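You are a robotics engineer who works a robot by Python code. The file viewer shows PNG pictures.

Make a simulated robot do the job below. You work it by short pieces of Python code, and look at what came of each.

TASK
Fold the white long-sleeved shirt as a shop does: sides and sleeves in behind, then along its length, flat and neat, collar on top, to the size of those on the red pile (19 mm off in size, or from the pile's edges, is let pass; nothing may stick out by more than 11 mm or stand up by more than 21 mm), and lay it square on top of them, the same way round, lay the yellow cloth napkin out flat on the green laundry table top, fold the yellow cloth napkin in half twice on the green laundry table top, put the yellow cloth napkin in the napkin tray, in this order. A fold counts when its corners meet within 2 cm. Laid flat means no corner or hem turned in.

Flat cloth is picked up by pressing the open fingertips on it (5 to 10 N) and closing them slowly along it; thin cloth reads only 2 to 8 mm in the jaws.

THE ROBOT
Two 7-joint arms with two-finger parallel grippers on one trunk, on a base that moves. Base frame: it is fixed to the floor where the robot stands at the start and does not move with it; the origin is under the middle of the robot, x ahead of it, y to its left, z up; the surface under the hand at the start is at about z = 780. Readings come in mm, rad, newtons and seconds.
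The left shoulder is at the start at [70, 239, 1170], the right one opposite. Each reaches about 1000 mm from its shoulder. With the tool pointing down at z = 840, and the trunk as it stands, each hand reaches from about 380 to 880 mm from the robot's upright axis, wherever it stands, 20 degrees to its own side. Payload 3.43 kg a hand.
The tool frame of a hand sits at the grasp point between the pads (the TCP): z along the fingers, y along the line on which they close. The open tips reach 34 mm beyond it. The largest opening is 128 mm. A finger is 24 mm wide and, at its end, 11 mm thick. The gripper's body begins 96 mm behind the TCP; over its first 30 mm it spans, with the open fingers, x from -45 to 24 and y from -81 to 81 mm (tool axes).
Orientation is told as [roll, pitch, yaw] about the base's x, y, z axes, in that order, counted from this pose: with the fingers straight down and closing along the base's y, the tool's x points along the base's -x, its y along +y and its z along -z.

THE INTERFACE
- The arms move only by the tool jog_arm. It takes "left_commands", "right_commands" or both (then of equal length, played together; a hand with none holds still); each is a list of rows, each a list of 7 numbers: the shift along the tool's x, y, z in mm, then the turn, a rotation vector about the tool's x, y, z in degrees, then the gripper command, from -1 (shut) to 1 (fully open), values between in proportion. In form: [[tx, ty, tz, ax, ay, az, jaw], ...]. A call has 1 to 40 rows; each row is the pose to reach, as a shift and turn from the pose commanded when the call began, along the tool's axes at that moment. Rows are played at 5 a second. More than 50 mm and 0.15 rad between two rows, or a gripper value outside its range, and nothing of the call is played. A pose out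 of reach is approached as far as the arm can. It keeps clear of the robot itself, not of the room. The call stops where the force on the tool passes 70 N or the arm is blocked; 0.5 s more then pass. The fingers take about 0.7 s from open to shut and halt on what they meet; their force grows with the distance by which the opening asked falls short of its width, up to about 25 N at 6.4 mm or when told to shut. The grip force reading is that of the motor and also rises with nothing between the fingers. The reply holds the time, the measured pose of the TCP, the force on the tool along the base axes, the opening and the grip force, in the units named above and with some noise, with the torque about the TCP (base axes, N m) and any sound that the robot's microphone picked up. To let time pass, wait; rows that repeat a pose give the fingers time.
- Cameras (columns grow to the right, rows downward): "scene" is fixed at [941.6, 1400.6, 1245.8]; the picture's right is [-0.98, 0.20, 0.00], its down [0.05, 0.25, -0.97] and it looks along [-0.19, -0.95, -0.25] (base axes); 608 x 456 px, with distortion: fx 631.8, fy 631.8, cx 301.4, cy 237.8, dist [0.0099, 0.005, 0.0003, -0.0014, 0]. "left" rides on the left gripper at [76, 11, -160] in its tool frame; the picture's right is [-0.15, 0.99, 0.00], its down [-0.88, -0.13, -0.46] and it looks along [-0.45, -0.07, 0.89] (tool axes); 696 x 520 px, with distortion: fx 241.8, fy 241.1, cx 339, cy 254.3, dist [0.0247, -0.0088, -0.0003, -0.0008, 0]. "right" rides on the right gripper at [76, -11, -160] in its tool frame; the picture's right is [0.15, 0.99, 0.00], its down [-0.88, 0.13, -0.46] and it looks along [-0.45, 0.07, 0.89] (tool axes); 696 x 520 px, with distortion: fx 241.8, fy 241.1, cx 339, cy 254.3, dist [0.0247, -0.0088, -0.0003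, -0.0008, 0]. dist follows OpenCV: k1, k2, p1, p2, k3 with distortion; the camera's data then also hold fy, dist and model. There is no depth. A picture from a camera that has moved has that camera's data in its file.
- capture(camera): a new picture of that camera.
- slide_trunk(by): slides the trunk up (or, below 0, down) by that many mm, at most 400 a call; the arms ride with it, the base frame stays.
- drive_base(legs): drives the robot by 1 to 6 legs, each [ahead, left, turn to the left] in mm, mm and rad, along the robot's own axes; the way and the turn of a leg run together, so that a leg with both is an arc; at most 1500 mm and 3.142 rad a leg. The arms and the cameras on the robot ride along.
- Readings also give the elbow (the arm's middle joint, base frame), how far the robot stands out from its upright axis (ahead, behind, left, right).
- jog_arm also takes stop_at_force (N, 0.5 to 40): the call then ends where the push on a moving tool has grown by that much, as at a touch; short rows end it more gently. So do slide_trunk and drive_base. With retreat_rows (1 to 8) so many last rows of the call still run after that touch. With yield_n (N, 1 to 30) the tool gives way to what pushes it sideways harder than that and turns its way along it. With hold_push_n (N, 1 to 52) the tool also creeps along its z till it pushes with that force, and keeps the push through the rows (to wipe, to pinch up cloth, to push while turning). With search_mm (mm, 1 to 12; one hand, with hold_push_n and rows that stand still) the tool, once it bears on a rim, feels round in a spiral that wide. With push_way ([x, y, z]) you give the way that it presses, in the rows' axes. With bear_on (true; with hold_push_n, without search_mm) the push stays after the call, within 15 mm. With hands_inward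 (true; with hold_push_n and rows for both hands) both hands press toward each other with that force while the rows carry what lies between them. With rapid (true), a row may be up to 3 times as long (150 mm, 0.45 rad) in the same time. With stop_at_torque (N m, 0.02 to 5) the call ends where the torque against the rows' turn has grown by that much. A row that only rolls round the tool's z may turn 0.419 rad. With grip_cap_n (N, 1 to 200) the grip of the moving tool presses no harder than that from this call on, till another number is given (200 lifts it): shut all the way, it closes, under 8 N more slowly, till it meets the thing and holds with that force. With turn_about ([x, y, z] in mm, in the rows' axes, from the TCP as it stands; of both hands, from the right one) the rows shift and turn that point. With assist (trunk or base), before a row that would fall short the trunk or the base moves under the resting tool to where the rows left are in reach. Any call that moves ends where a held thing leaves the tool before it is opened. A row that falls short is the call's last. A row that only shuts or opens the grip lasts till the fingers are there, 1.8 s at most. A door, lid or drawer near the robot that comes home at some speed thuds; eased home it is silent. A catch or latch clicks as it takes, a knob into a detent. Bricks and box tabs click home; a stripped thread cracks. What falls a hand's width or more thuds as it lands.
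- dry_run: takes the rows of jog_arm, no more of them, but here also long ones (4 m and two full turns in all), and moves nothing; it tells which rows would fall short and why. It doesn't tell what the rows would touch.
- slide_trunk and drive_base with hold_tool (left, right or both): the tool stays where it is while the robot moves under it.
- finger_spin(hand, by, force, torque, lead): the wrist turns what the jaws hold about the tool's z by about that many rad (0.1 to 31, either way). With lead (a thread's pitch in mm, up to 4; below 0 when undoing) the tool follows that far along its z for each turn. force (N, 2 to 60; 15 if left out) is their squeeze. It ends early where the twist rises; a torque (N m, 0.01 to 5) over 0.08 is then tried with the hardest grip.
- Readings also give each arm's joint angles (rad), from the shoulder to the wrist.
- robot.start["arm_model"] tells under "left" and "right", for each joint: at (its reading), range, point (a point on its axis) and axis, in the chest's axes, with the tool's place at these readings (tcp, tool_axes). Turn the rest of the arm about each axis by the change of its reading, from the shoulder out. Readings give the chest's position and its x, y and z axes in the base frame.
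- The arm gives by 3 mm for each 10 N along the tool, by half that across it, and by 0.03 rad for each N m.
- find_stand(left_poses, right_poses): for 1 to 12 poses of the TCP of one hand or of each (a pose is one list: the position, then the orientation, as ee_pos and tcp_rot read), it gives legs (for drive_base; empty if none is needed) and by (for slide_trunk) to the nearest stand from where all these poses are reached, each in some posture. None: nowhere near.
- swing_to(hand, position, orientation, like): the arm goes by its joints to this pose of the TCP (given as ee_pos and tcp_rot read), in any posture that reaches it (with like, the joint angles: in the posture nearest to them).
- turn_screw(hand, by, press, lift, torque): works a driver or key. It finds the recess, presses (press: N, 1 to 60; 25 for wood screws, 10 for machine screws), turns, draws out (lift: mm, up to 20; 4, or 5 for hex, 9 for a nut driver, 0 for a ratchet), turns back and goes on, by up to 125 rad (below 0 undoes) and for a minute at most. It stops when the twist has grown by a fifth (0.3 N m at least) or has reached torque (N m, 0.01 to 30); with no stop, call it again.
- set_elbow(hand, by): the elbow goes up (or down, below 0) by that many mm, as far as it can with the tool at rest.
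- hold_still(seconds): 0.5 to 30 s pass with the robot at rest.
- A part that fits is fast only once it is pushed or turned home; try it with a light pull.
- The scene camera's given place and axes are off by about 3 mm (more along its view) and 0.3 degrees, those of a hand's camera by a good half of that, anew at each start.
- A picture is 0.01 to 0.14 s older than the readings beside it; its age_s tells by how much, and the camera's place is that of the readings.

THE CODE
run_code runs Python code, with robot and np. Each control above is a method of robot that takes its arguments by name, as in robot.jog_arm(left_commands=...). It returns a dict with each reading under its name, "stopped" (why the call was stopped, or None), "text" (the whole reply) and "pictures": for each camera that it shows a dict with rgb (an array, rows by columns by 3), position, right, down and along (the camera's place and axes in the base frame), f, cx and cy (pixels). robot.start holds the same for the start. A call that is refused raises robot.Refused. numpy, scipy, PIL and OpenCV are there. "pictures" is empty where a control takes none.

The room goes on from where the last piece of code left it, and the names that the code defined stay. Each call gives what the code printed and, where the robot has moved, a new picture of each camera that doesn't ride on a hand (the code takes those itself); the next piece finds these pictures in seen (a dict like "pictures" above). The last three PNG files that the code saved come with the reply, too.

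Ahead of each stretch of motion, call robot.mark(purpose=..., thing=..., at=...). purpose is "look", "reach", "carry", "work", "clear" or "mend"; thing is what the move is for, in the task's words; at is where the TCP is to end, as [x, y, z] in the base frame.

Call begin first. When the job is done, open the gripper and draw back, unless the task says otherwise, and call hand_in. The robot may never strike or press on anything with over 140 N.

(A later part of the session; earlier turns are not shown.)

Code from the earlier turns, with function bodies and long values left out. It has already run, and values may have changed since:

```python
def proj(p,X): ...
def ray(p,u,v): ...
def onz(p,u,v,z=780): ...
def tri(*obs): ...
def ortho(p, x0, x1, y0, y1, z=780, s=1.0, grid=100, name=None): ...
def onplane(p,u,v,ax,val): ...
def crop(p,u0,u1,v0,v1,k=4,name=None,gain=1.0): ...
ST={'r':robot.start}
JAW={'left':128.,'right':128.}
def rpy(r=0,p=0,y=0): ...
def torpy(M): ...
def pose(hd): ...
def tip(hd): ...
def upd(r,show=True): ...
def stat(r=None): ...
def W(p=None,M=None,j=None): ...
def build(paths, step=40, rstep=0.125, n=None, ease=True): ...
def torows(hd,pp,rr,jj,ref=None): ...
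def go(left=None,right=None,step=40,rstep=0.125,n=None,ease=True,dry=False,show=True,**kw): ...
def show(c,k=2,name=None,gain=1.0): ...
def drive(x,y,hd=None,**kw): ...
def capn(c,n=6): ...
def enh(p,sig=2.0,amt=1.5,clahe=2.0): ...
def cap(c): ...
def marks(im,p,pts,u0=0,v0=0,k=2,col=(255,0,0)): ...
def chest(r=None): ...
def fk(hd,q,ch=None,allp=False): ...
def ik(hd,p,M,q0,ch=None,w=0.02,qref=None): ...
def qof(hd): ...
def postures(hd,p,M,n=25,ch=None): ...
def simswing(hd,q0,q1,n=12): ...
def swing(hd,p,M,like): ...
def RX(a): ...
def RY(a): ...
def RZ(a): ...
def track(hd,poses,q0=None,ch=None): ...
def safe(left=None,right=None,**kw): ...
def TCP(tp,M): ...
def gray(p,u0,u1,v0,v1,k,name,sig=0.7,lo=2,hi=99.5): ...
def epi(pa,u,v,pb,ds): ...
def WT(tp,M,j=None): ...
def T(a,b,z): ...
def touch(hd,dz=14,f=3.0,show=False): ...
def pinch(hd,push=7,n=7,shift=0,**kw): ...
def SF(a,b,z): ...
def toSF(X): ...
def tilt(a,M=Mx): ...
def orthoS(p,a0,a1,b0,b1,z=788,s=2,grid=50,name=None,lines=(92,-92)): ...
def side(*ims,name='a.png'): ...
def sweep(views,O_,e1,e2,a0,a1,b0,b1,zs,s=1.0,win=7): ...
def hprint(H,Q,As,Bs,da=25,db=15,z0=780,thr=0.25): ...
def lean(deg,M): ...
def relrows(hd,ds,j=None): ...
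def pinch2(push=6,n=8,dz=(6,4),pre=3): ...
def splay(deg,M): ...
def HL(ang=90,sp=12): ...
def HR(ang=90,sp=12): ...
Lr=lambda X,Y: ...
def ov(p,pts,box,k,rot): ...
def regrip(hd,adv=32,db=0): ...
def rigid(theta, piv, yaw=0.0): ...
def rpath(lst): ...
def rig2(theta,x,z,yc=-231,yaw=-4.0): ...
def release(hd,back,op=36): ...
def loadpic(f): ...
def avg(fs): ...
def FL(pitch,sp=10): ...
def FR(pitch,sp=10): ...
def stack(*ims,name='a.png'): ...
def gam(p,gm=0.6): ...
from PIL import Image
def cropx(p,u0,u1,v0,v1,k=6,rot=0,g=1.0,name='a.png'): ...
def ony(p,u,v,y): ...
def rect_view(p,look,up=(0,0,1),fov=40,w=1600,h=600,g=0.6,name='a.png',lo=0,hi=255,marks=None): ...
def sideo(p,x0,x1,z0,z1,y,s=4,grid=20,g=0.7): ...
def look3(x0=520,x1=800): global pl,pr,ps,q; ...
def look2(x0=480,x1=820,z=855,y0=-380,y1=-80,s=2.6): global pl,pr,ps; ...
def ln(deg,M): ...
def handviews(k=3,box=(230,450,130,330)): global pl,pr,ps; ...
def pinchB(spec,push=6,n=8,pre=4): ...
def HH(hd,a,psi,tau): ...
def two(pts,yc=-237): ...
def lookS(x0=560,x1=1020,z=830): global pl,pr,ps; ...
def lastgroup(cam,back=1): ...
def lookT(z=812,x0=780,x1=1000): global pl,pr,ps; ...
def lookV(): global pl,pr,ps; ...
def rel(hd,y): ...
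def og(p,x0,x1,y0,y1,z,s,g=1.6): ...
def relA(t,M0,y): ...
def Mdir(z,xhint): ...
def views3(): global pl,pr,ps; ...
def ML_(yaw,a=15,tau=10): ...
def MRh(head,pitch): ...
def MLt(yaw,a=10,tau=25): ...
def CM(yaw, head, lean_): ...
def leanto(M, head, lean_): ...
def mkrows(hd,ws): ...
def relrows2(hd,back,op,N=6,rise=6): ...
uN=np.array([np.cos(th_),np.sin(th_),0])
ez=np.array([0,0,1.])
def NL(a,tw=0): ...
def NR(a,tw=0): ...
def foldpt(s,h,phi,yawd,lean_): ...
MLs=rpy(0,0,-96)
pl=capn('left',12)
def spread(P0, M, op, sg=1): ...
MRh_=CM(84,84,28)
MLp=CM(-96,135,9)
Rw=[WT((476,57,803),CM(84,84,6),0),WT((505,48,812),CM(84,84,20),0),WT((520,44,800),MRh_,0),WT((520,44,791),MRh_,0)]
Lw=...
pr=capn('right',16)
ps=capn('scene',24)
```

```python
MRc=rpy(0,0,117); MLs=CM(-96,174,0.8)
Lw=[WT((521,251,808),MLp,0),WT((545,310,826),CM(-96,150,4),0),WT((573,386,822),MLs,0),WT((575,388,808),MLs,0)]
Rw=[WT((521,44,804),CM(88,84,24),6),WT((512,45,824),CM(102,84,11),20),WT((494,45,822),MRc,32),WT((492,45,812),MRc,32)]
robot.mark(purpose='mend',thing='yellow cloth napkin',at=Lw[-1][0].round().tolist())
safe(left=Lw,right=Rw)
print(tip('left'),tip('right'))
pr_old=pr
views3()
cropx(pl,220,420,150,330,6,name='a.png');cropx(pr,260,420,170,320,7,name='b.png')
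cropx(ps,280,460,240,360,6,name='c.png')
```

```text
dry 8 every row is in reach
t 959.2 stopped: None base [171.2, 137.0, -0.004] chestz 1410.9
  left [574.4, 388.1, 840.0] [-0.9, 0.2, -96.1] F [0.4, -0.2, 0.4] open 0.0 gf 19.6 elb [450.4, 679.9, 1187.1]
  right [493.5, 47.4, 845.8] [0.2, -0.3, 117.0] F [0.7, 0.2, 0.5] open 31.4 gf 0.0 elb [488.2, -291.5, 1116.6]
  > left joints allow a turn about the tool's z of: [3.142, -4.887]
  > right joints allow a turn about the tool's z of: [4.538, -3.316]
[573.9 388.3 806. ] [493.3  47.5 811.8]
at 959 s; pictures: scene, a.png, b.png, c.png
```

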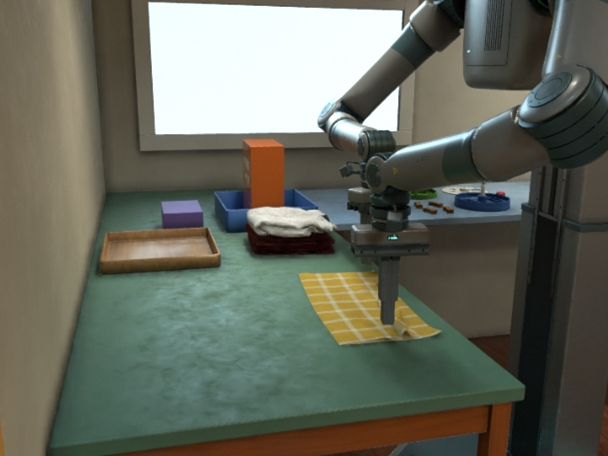

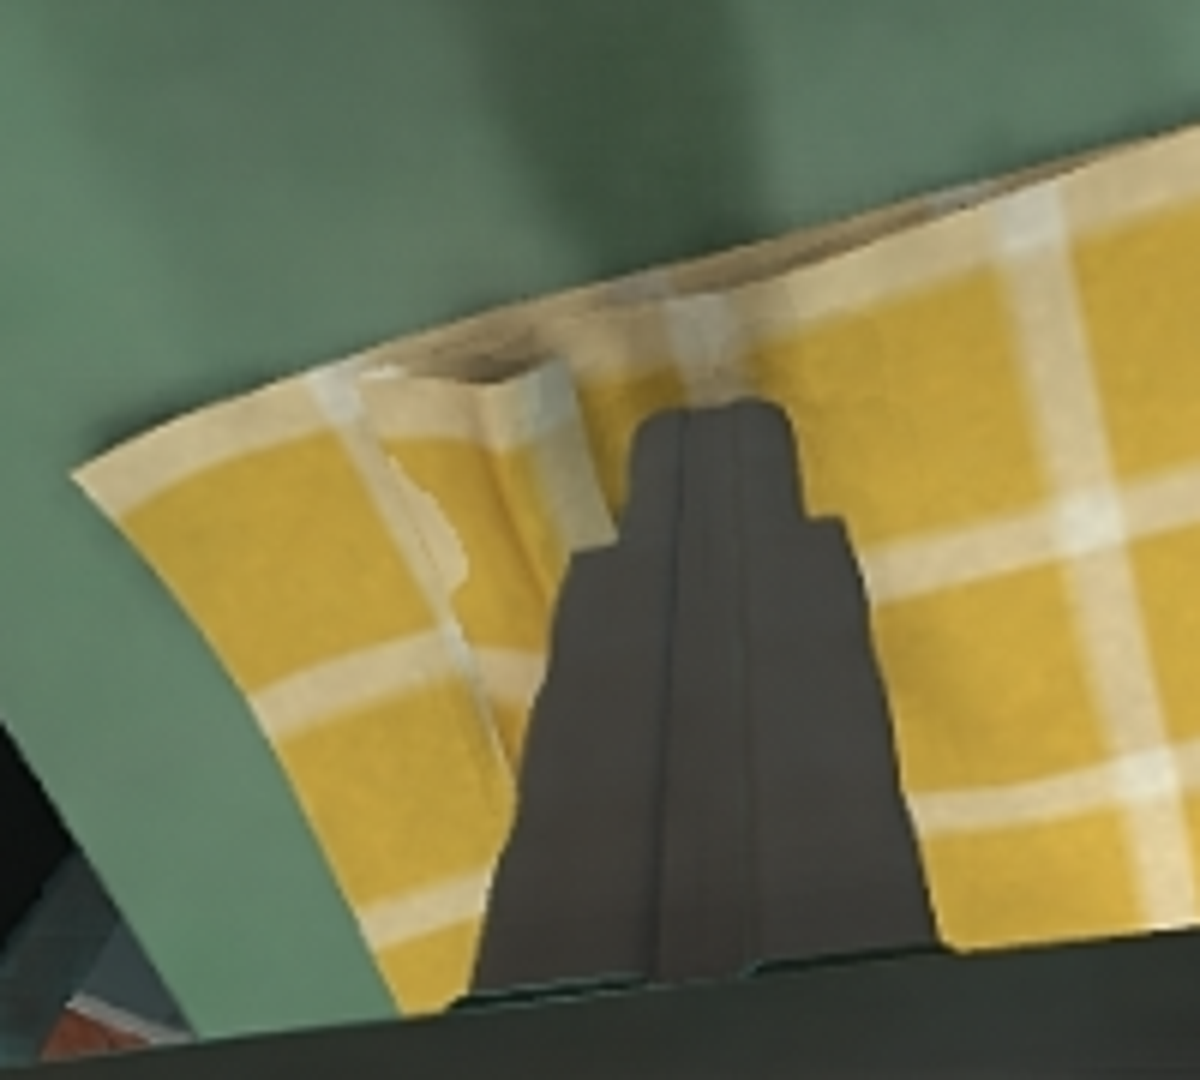

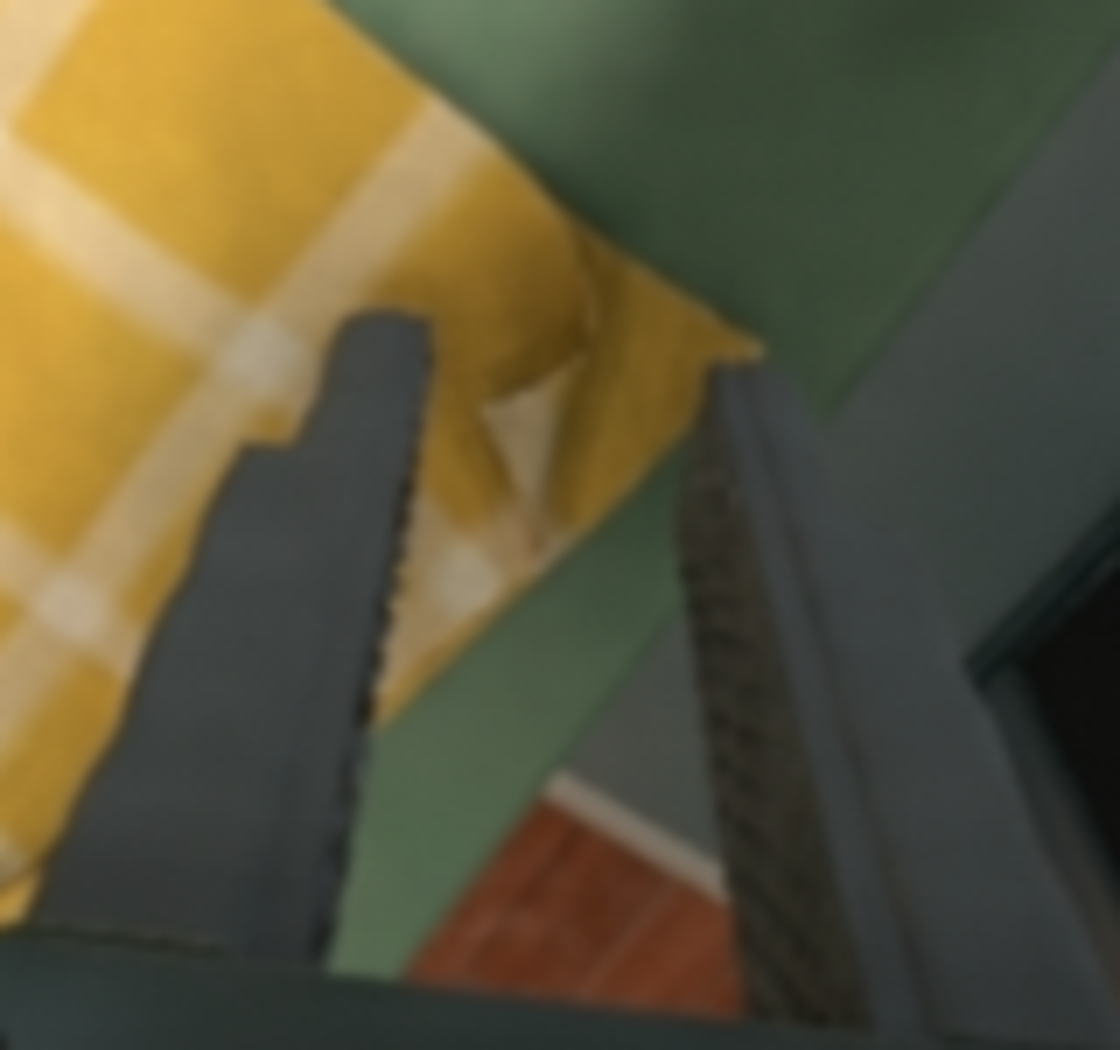

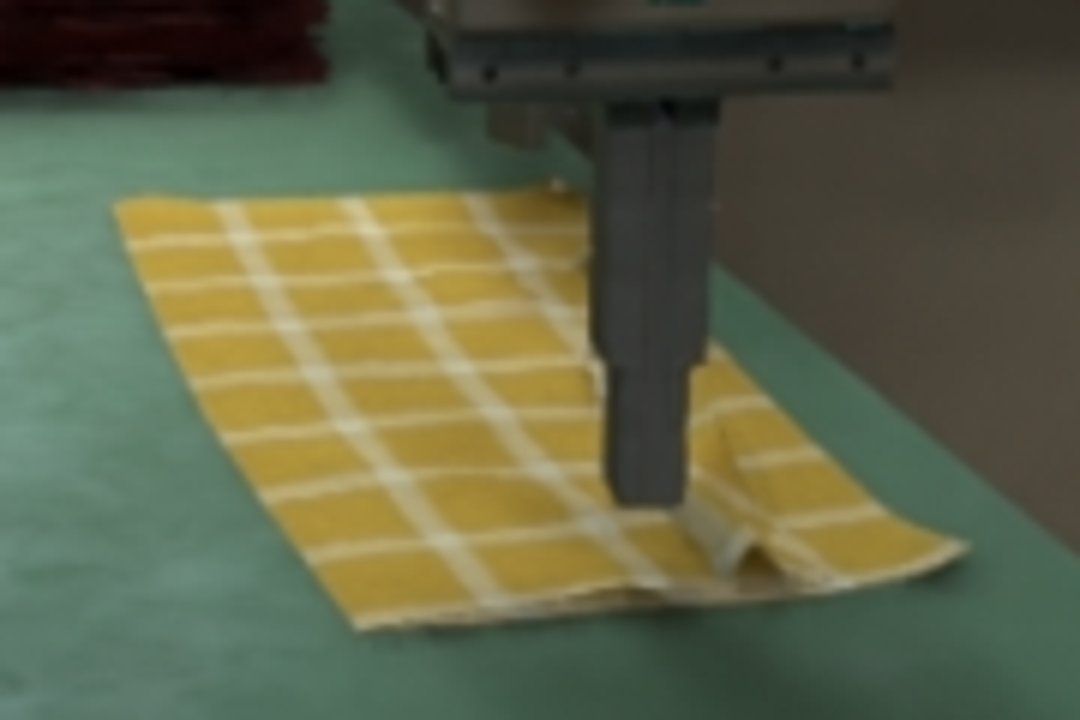

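```python
print('tip',tri((pr,260+482/7,170+405/7),(pr_old,335+355/12,200+530/12)))
print('side kink',tri((pr,260+583/7,170+352/7),(pr_old,335+435/12,200+485/12)))
print('hem kink',tri((pr,260+537/7,170+550/7),(pr_old,335+555/12,200+625/12)))
print('C',tri((pr,260+768/7,170+350/7),(pr_old,335+812/12,200+232/12)), onz(pr,260+768/7,170+350/7,782))
print('Lcorner',tri((pl,220+565/6,150+357/6),(ps,280+732/6,240+572/6)))
print('Lpeak',tri((pl,220+490/6,150+383/6),(ps,280+755/6,240+540/6)))
print('Lfold',onz(pl,220+358/6,150+372/6,784),'A',tri((pl,220+70/6,150+473/6),(ps,280+972/6,240+547/6)))
print(onz(pl,220+615/6,150+540/6,786))
og(pr,440,560,0,120,790,8,1.0).save('c.png')
```

```text
tip (array([497. ,  57.4, 787.7]), [array([0.1, 0.1]), array([-0.1, -0.1])])
side kink (array([492.7,  40.8, 796.3]), [array([-0.4, -0.3]), array([0.5, 0.1])])
hem kink (array([478.5,  72.3, 784.4]), [array([-0.7, -0.6]), array([1. , 0.3])])
C (array([468.4,  30.2, 780.4]), [array([-0.3, -0.3]), array([0.5, 0.1])]) [468.5  29.9 782. ]
Lcorner (array([554.5, 408.6, 792. ]), [array([-2. , -0.1]), array([-1. ,  0.1])])
Lpeak (array([546.5, 409.7, 802. ]), [array([-0.2,  0. ]), array([-0.1,  0. ])])
Lfold [522.9 411.6 784. ] A (array([477.4, 409.7, 793.8]), [array([-0.6,  0.1]), array([-0.3,  0.1])])
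[553.8 375.6 786. ]
at 959 s; pictures: c.png
```

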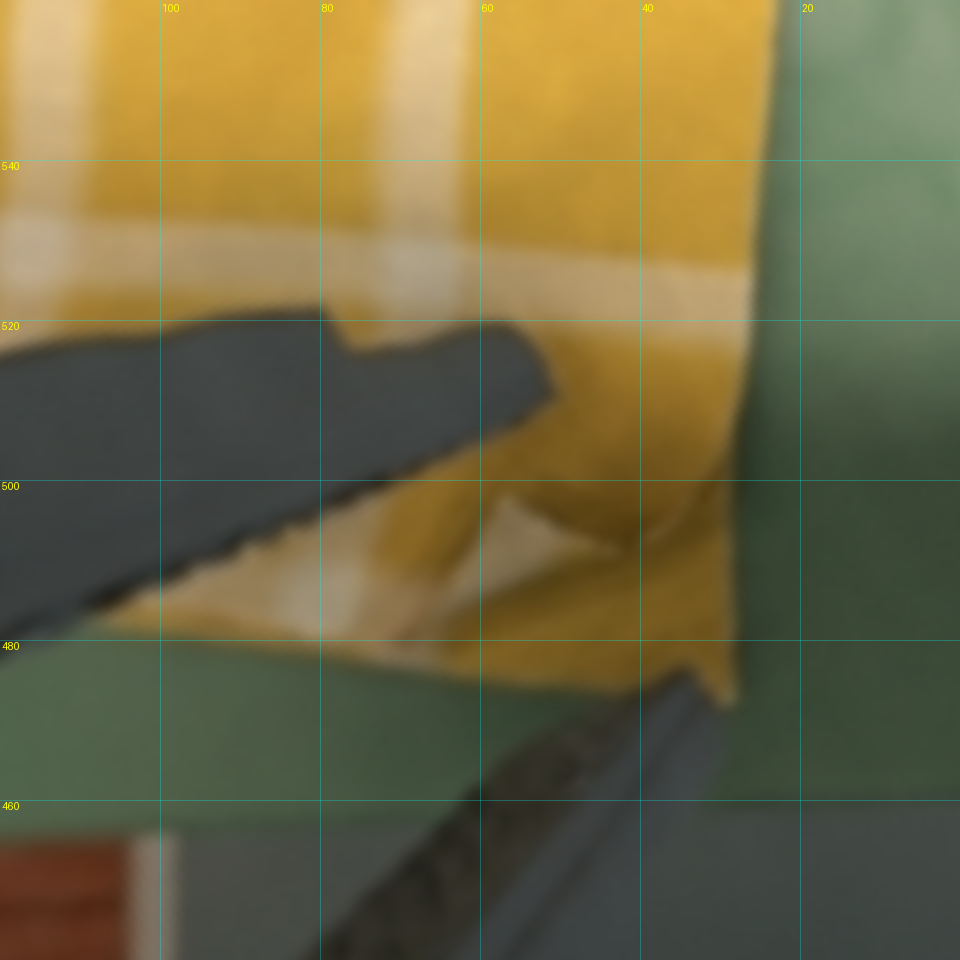

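```python
def padtip(P,M,op,sg):  # tip centre for the rear pad's lower edge at P; sg: side of the rear finger along tool y
    return np.array(P,float)-sg*M[:,1]*op/2
MLa=CM(-96,174,9); MRa=CM(117,207,9); print(MLa[:,1],MRa[:,1])
PL=np.array([561.,400.,785.3]); PR=np.array([502.5,59.5,785.3])
Lw=[WT(padtip(PL+[2,0,17],MLa,40,1),MLa,40),WT(padtip(PL,MLa,44,1),MLa,44)]
Rw=[WT(padtip(PR+[1,1,17],MRa,32,-1),MRa,32),WT(padtip(PR,MRa,32,-1),MRa,32)]
robot.mark(purpose='mend',thing='yellow cloth napkin',at=Lw[-1][0].round().tolist())
safe(left=Lw,right=Rw,step=10)
def pads():
    for hd,sg in (('left',1),('right',-1)):
        p,M=pose(hd); print(hd,'pad edge',(tip(hd)+sg*M[:,1]*ST['r'][hd+'_opening']/2).round(1))
def look2():
    views3(); pads()
    cropx(pl,250,410,160,300,7,name='a.png');cropx(pr,270,410,170,300,7,name='b.png')
    A=cropx(ps,360,450,290,350,10,name='c.png'); B=cropx(ps,340,430,245,305,10,name='c.png')
    C=Image.new('RGB',(900,1200)); C.paste(B,(0,0)); C.paste(A,(0,600)); C.save('c.png')
look2()
```

```text
[ 0.98227768 -0.10324154 -0.15643447] [-0.88003676 -0.44840112  0.15643447]
dry 6 every row is in reach
t 960.9 stopped: None base [171.2, 137.0, -0.004] chestz 1410.9
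  left [547.8, 402.2, 824.2] [-9.1, -0.2, -95.8] F [-0.6, 0.0, 0.1] open 43.8 gf 0.0 elb [445.7, 680.8, 1185.7]
  right [490.9, 53.6, 822.5] [9.0, 0.1, 117.1] F [-0.5, 0.4, -0.3] open 31.4 gf 0.0 elb [495.4, -263.2, 1107.1]
  > left joints allow a turn about the tool's z of: [2.793, -4.363]
  > right joints allow a turn about the tool's z of: [4.189, -3.142]
left pad edge [563.9 400.4 787.1]
right pad edge [500.   58.3 786.4]
at 961 s; pictures: scene, a.png, b.png, c.png
```

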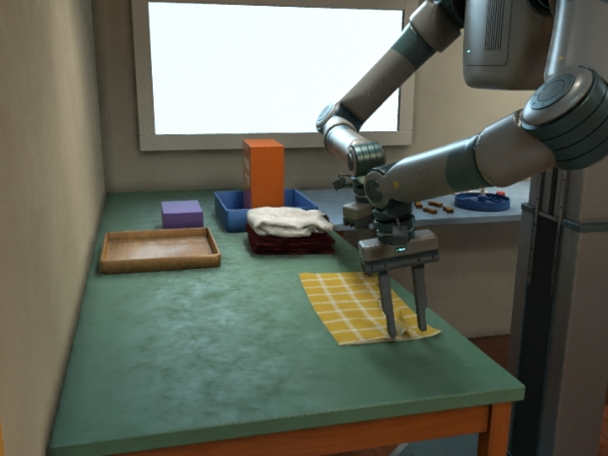

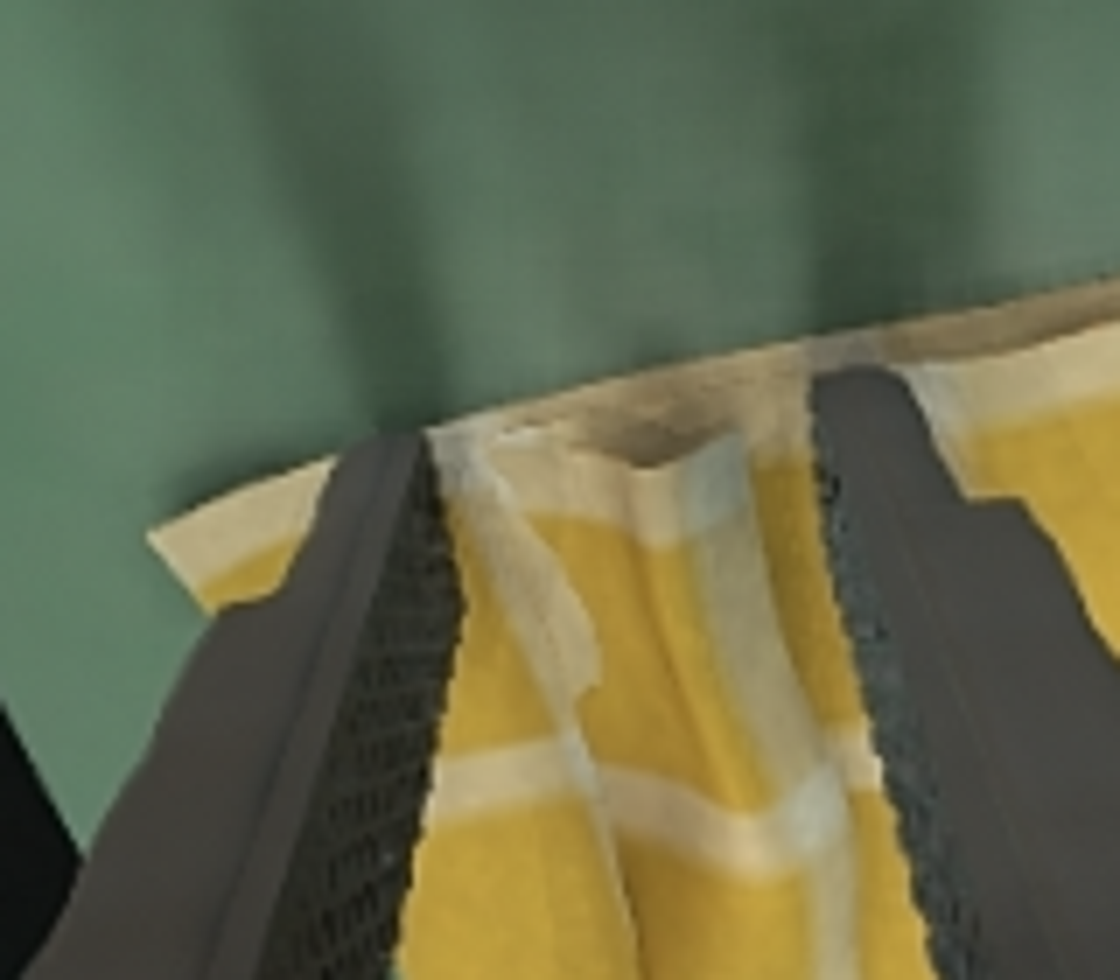

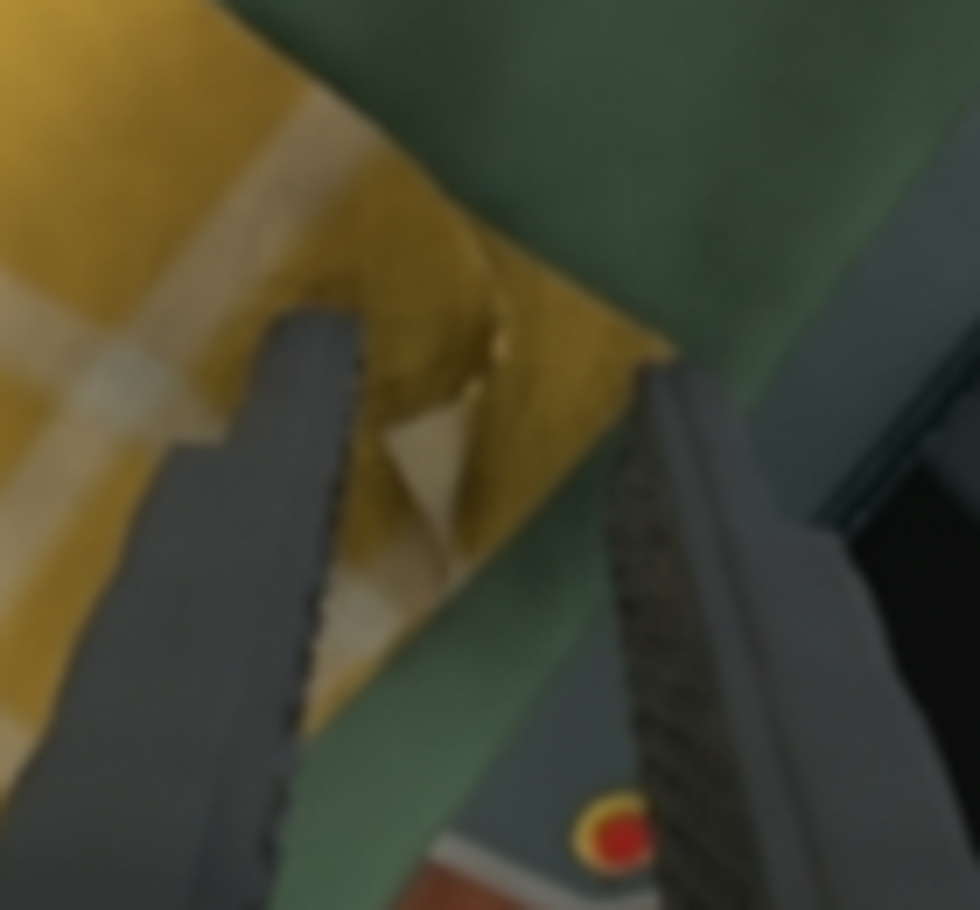

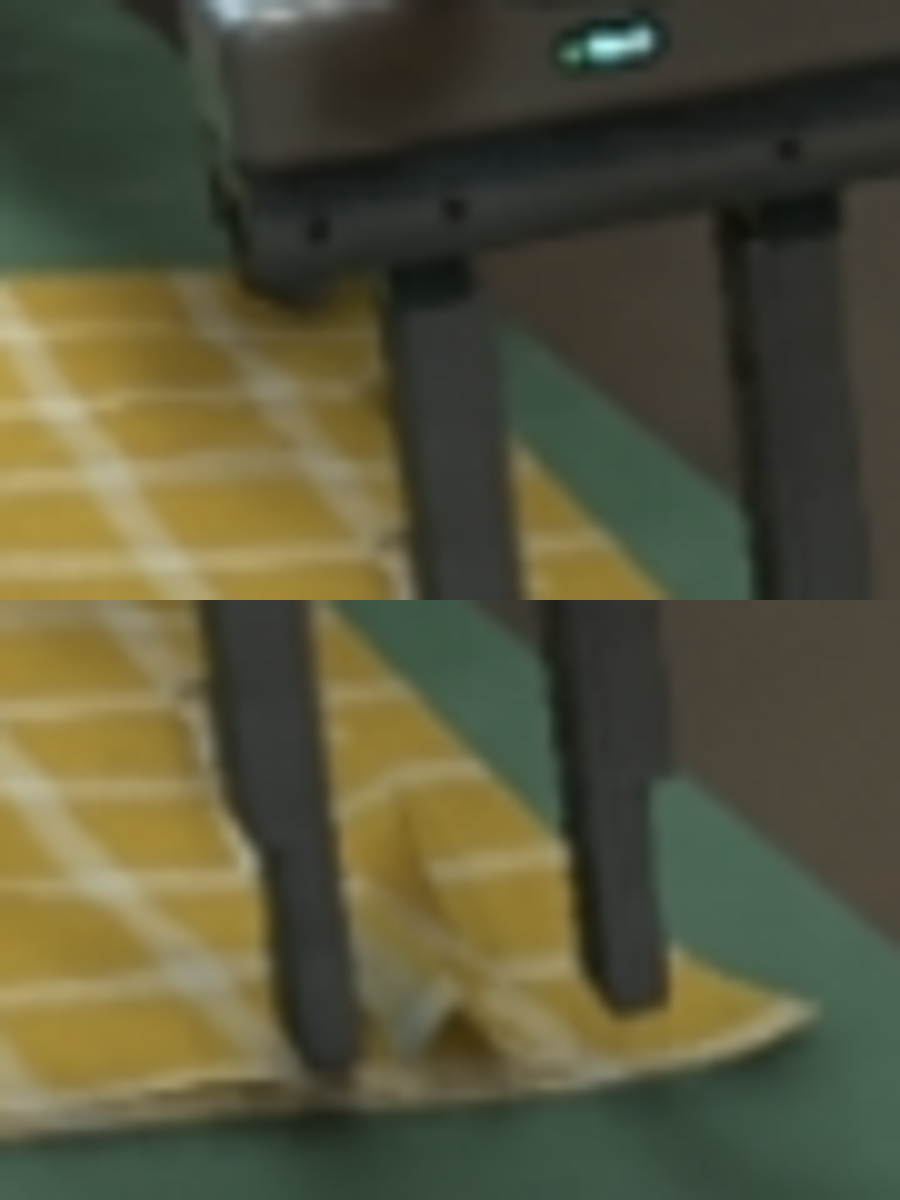

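```python
ul=-uN if len(uN)==3 else -np.r_[uN,0]; ur=np.array([-0.89,-0.45,0]); 
dl=[ul*a+ez*b for a,b in [(3,-3),(8,-3.5),(13,-3.2),(16,1),(19,6),(23,11),(27,15)]]
dr=[ur*a+ez*b for a,b in [(0,-2),(2,-2.5),(6,-2.3),(8,0),(10,3.5),(12,7),(14,9)]]
robot.mark(purpose='mend',thing='yellow cloth napkin',at=(pose('left')[0]+dl[-1]).round().tolist())
r=upd(robot.jog_arm(left_commands=relrows('left',dl),right_commands=relrows('right',dr)))
look2()
```

```text
t 962.9 stopped: None base [171.2, 137.0, -0.004] chestz 1410.9
  left [518.9, 405.0, 836.6] [-9.1, -0.2, -95.7] F [0.0, -0.1, 0.0] open 43.8 gf 0.0 elb [433.4, 692.5, 1190.3]
  right [478.9, 45.9, 830.0] [9.0, 0.1, 117.1] F [-0.1, 0.0, 0.0] open 31.4 gf 0.1 elb [494.0, -272.5, 1103.9]
  > left joints allow a turn about the tool's z of: [2.967, -4.189]
  > right joints allow a turn about the tool's z of: [4.014, -3.142]
left pad edge [535.  403.2 799.5]
right pad edge [488.   50.6 793.9]
at 963 s; pictures: scene, a.png, b.png, c.png
```

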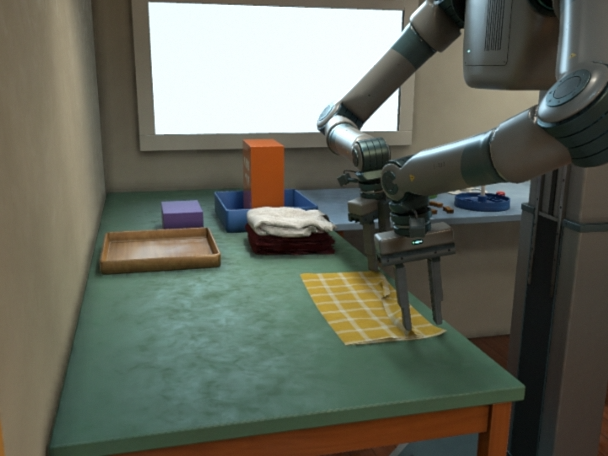

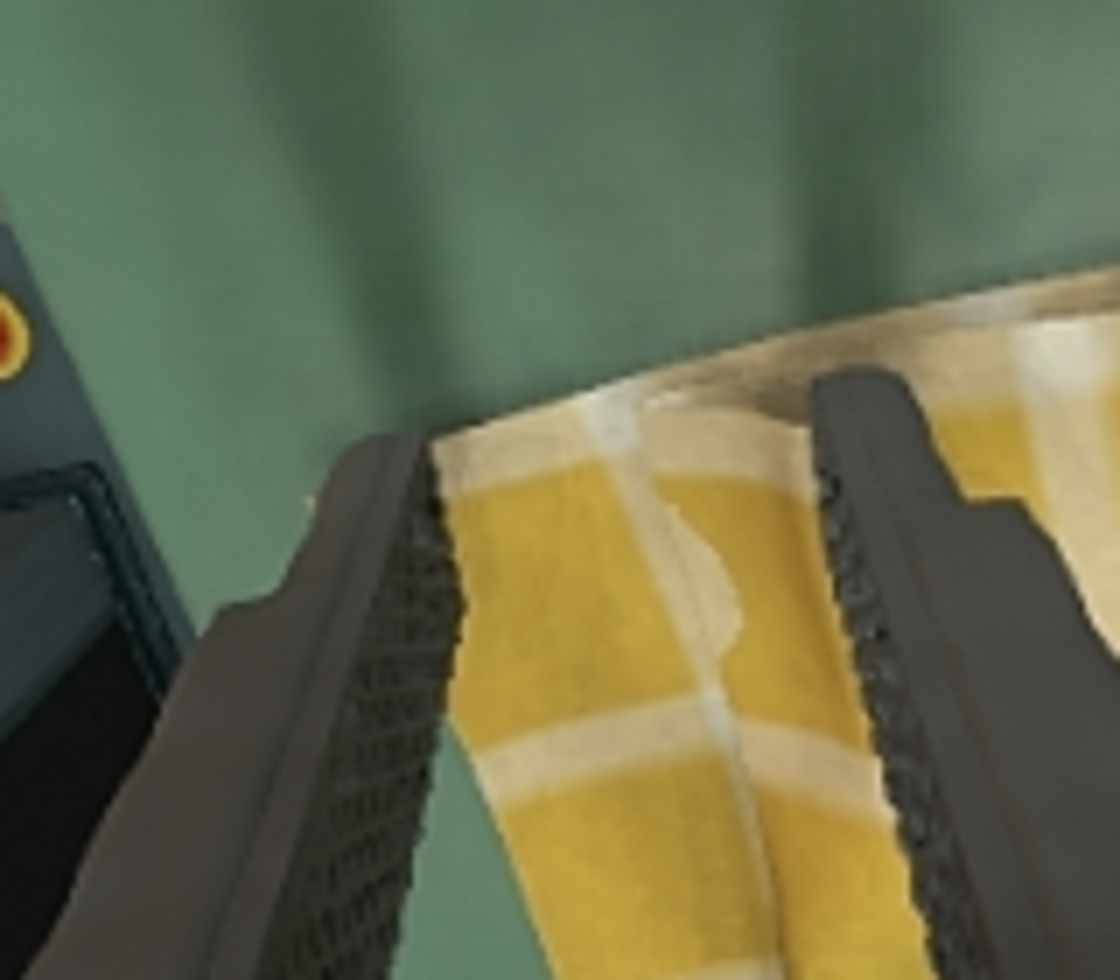

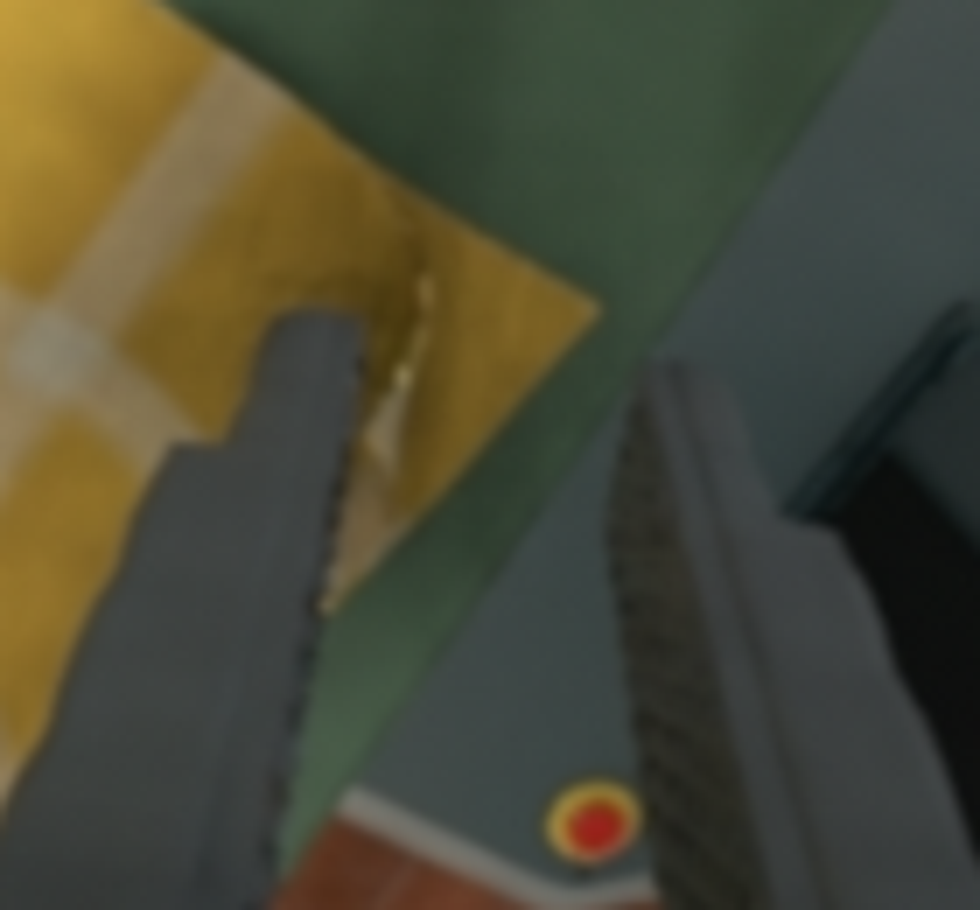

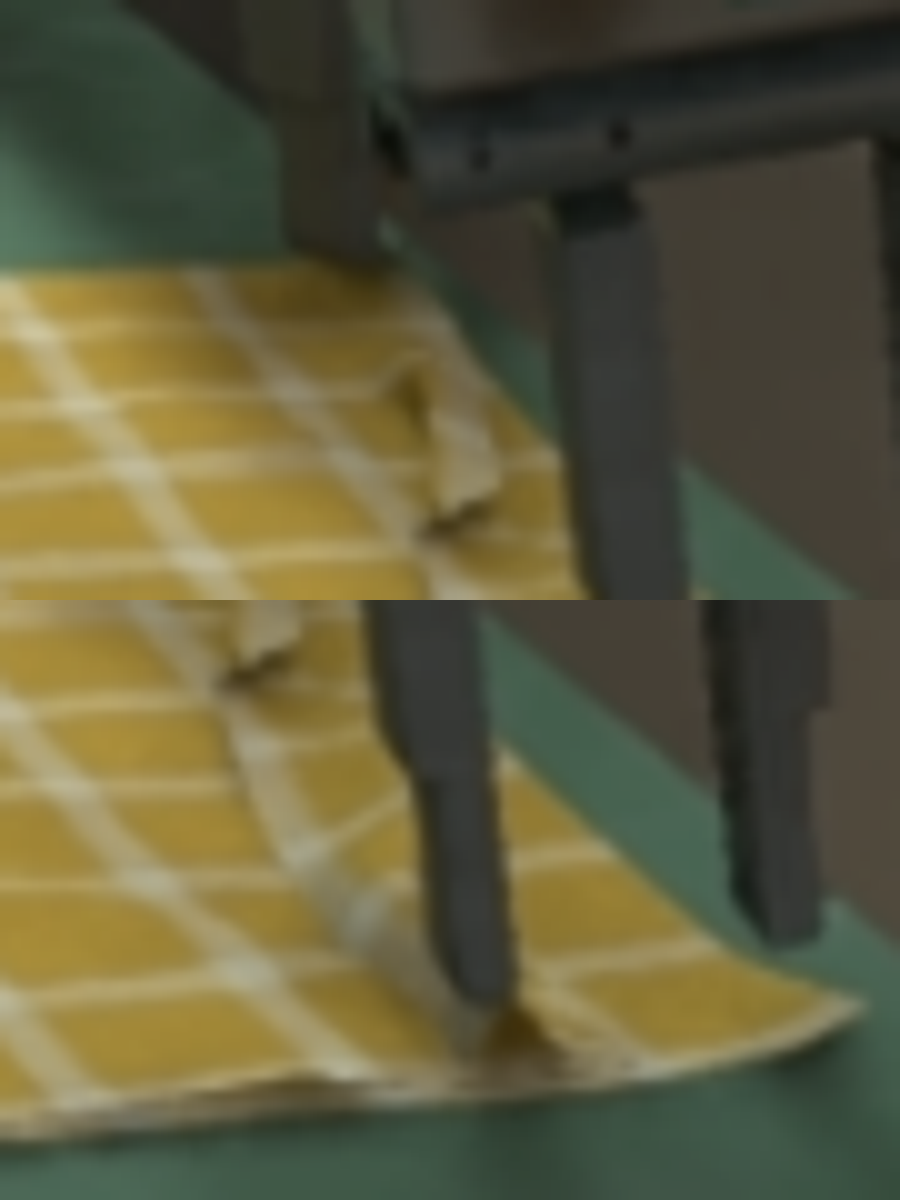

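```python
print('peak',tri((pl,250+812/7,160+432/7),(ps,360+495/10,290+410/10)),'fold',onz(pl,250+640/7,160+402/7,784))
pR,MR=pose('right'); yR=MR[:,1]
Rw=[W(pR-yR*(31.4-o)/2*0.85+ez*dz,MR,o) for o,dz in ((22,-1),(10,-2),(0,-2))]
Lw=[WT(padtip((545,402,803),MLa,36,1),MLa,36),WT(padtip((553,401,797),MLa,29,1),MLa,29),WT(padtip((552,401,786),MLa,28,1),MLa,28)]
robot.mark(purpose='mend',thing='yellow cloth napkin',at=Lw[-1][0].round().tolist())
safe(left=Lw,right=Rw,n=7)
look2()
```

```text
peak (array([538. , 408.8, 798.9]), [array([1. , 0.2]), array([0.5, 0.1])]) fold [513.9 412.1 784. ]
dry 7 every row is in reach
t 964.7 stopped: None base [171.2, 137.0, -0.004] chestz 1410.9
  left [542.8, 403.1, 822.2] [-9.0, 0.1, -96.1] F [0.2, -0.2, -0.1] open 28.4 gf 0.2 elb [443.4, 681.3, 1185.6]
  right [491.5, 52.4, 825.0] [9.3, 0.1, 117.1] F [0.0, -0.1, 0.6] open 1.4 gf 25.0 elb [499.8, -264.0, 1107.0]
  > left joints allow a turn about the tool's z of: [2.967, -4.363]
  > right joints allow a turn about the tool's z of: [4.189, -3.142]
left pad edge [551.4 402.2 786.4]
right pad edge [487.2  50.1 791.3]
at 965 s; pictures: scene, a.png, b.png, c.png
```

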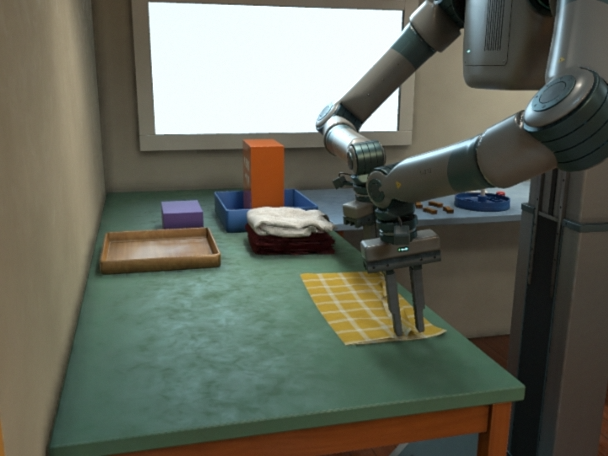

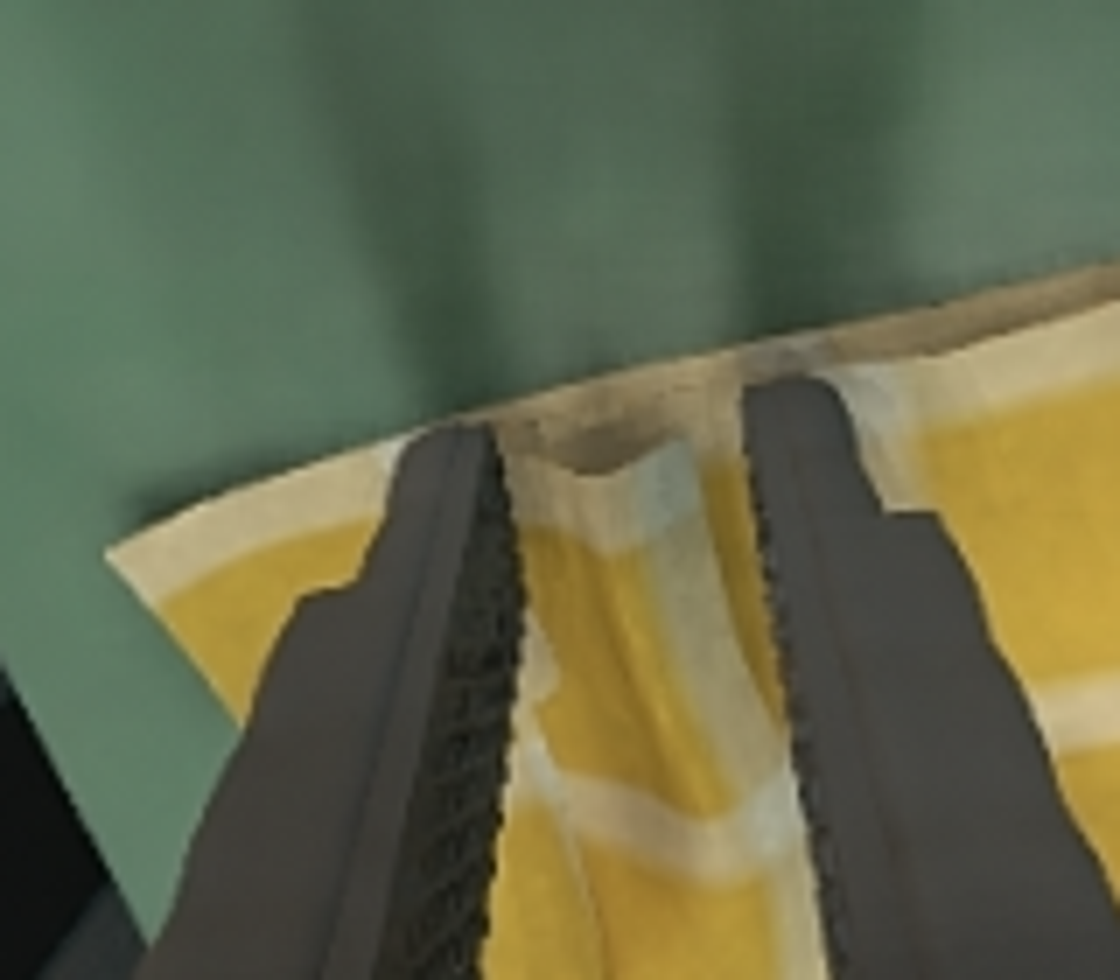

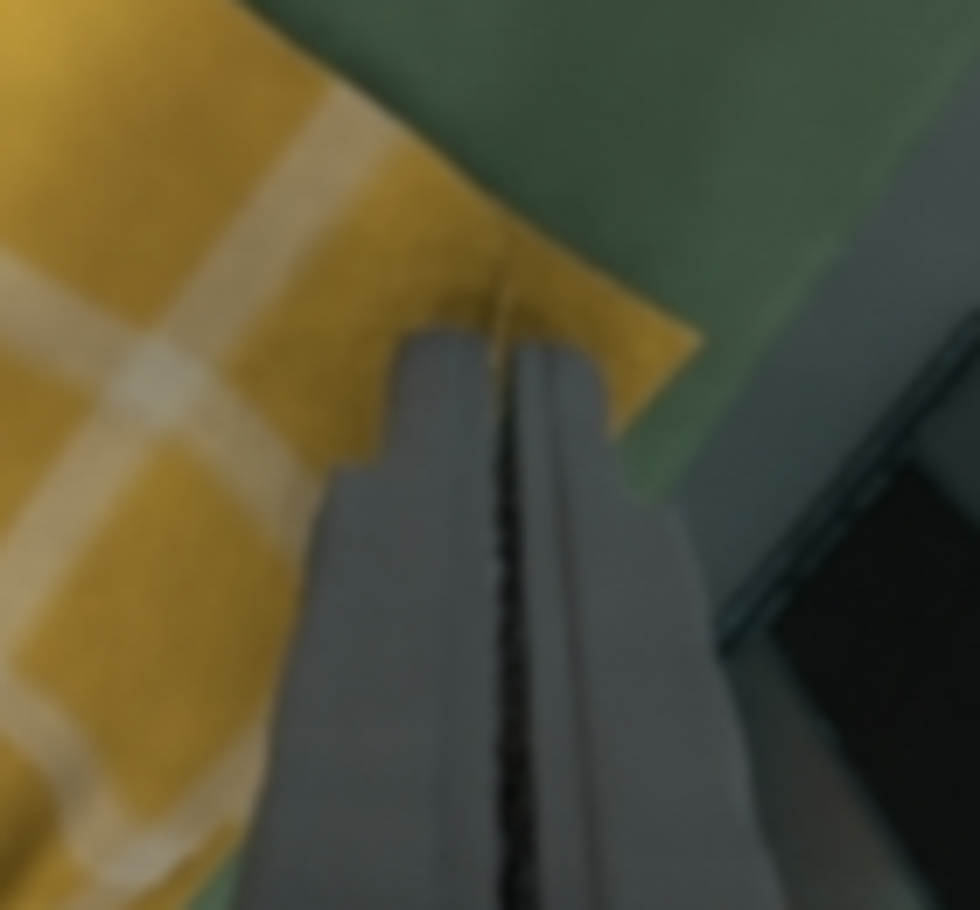

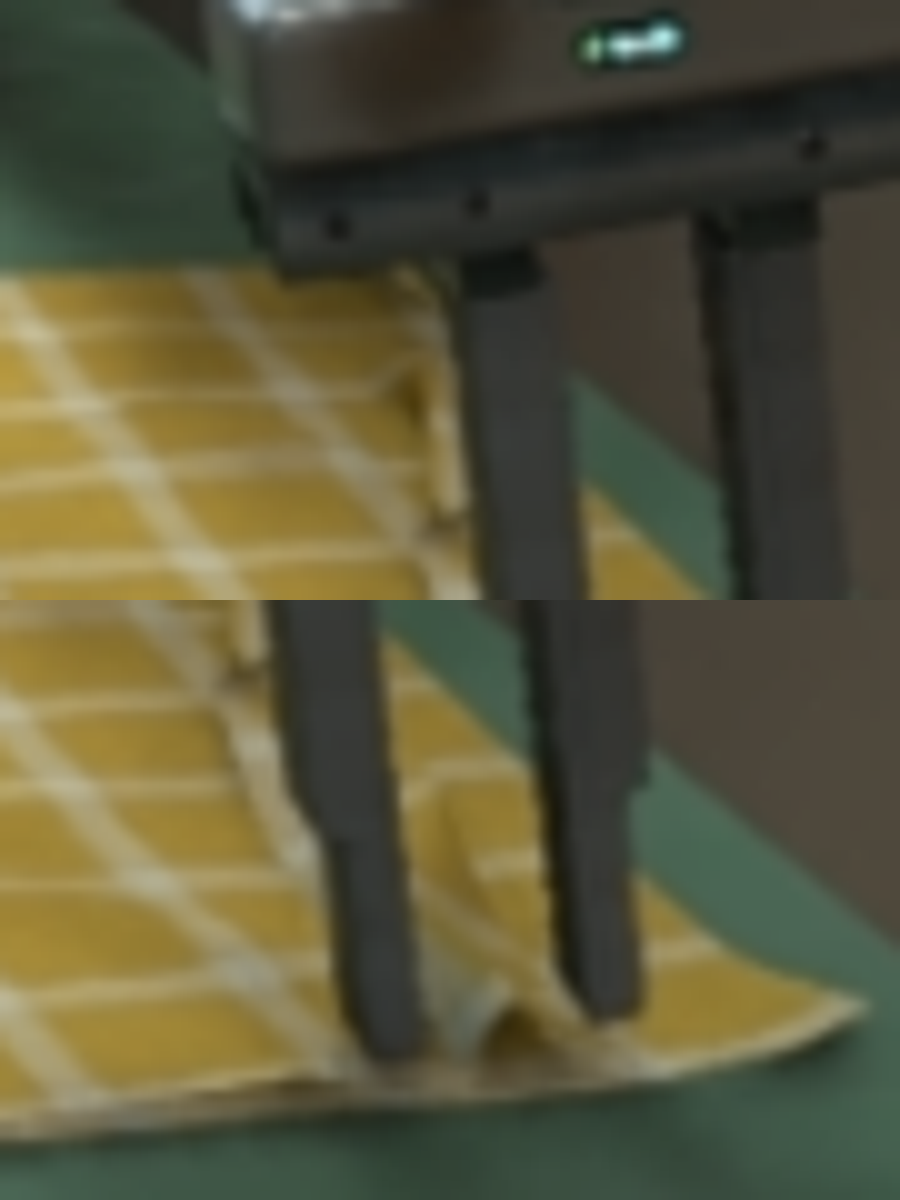

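```python
pL,ML=pose('left')
rows=[]
for i in range(1,8):
    f=i/7; rows+=relrows('left',[ul*2.0*f+ez*(-1.0*f)],28*(1-f))
rows.append(rows[-1])
robot.mark(purpose='mend',thing='yellow cloth napkin',at=pL.round().tolist())
r=upd(robot.jog_arm(left_commands=rows)); JAW['left']=0.
look2()
```

```text
t 976.2 stopped: None base [171.2, 137.0, -0.004] chestz 1410.9
  left [542.1, 403.3, 822.0] [-8.8, 0.2, -96.2] F [-1.2, 0.4, 0.4] open 2.0 gf 11.7 elb [439.2, 681.1, 1186.4]
  right [491.6, 52.2, 824.9] [9.3, 0.1, 117.1] F [-0.1, -1.1, -0.3] open 1.4 gf 25.1 elb [499.8, -264.0, 1107.0]
  > left joints allow a turn about the tool's z of: [2.967, -4.363]
left pad edge [538.  403.9 788.2]
right pad edge [487.3  49.9 791.2]
at 976 s; pictures: scene, a.png, b.png, c.png
```

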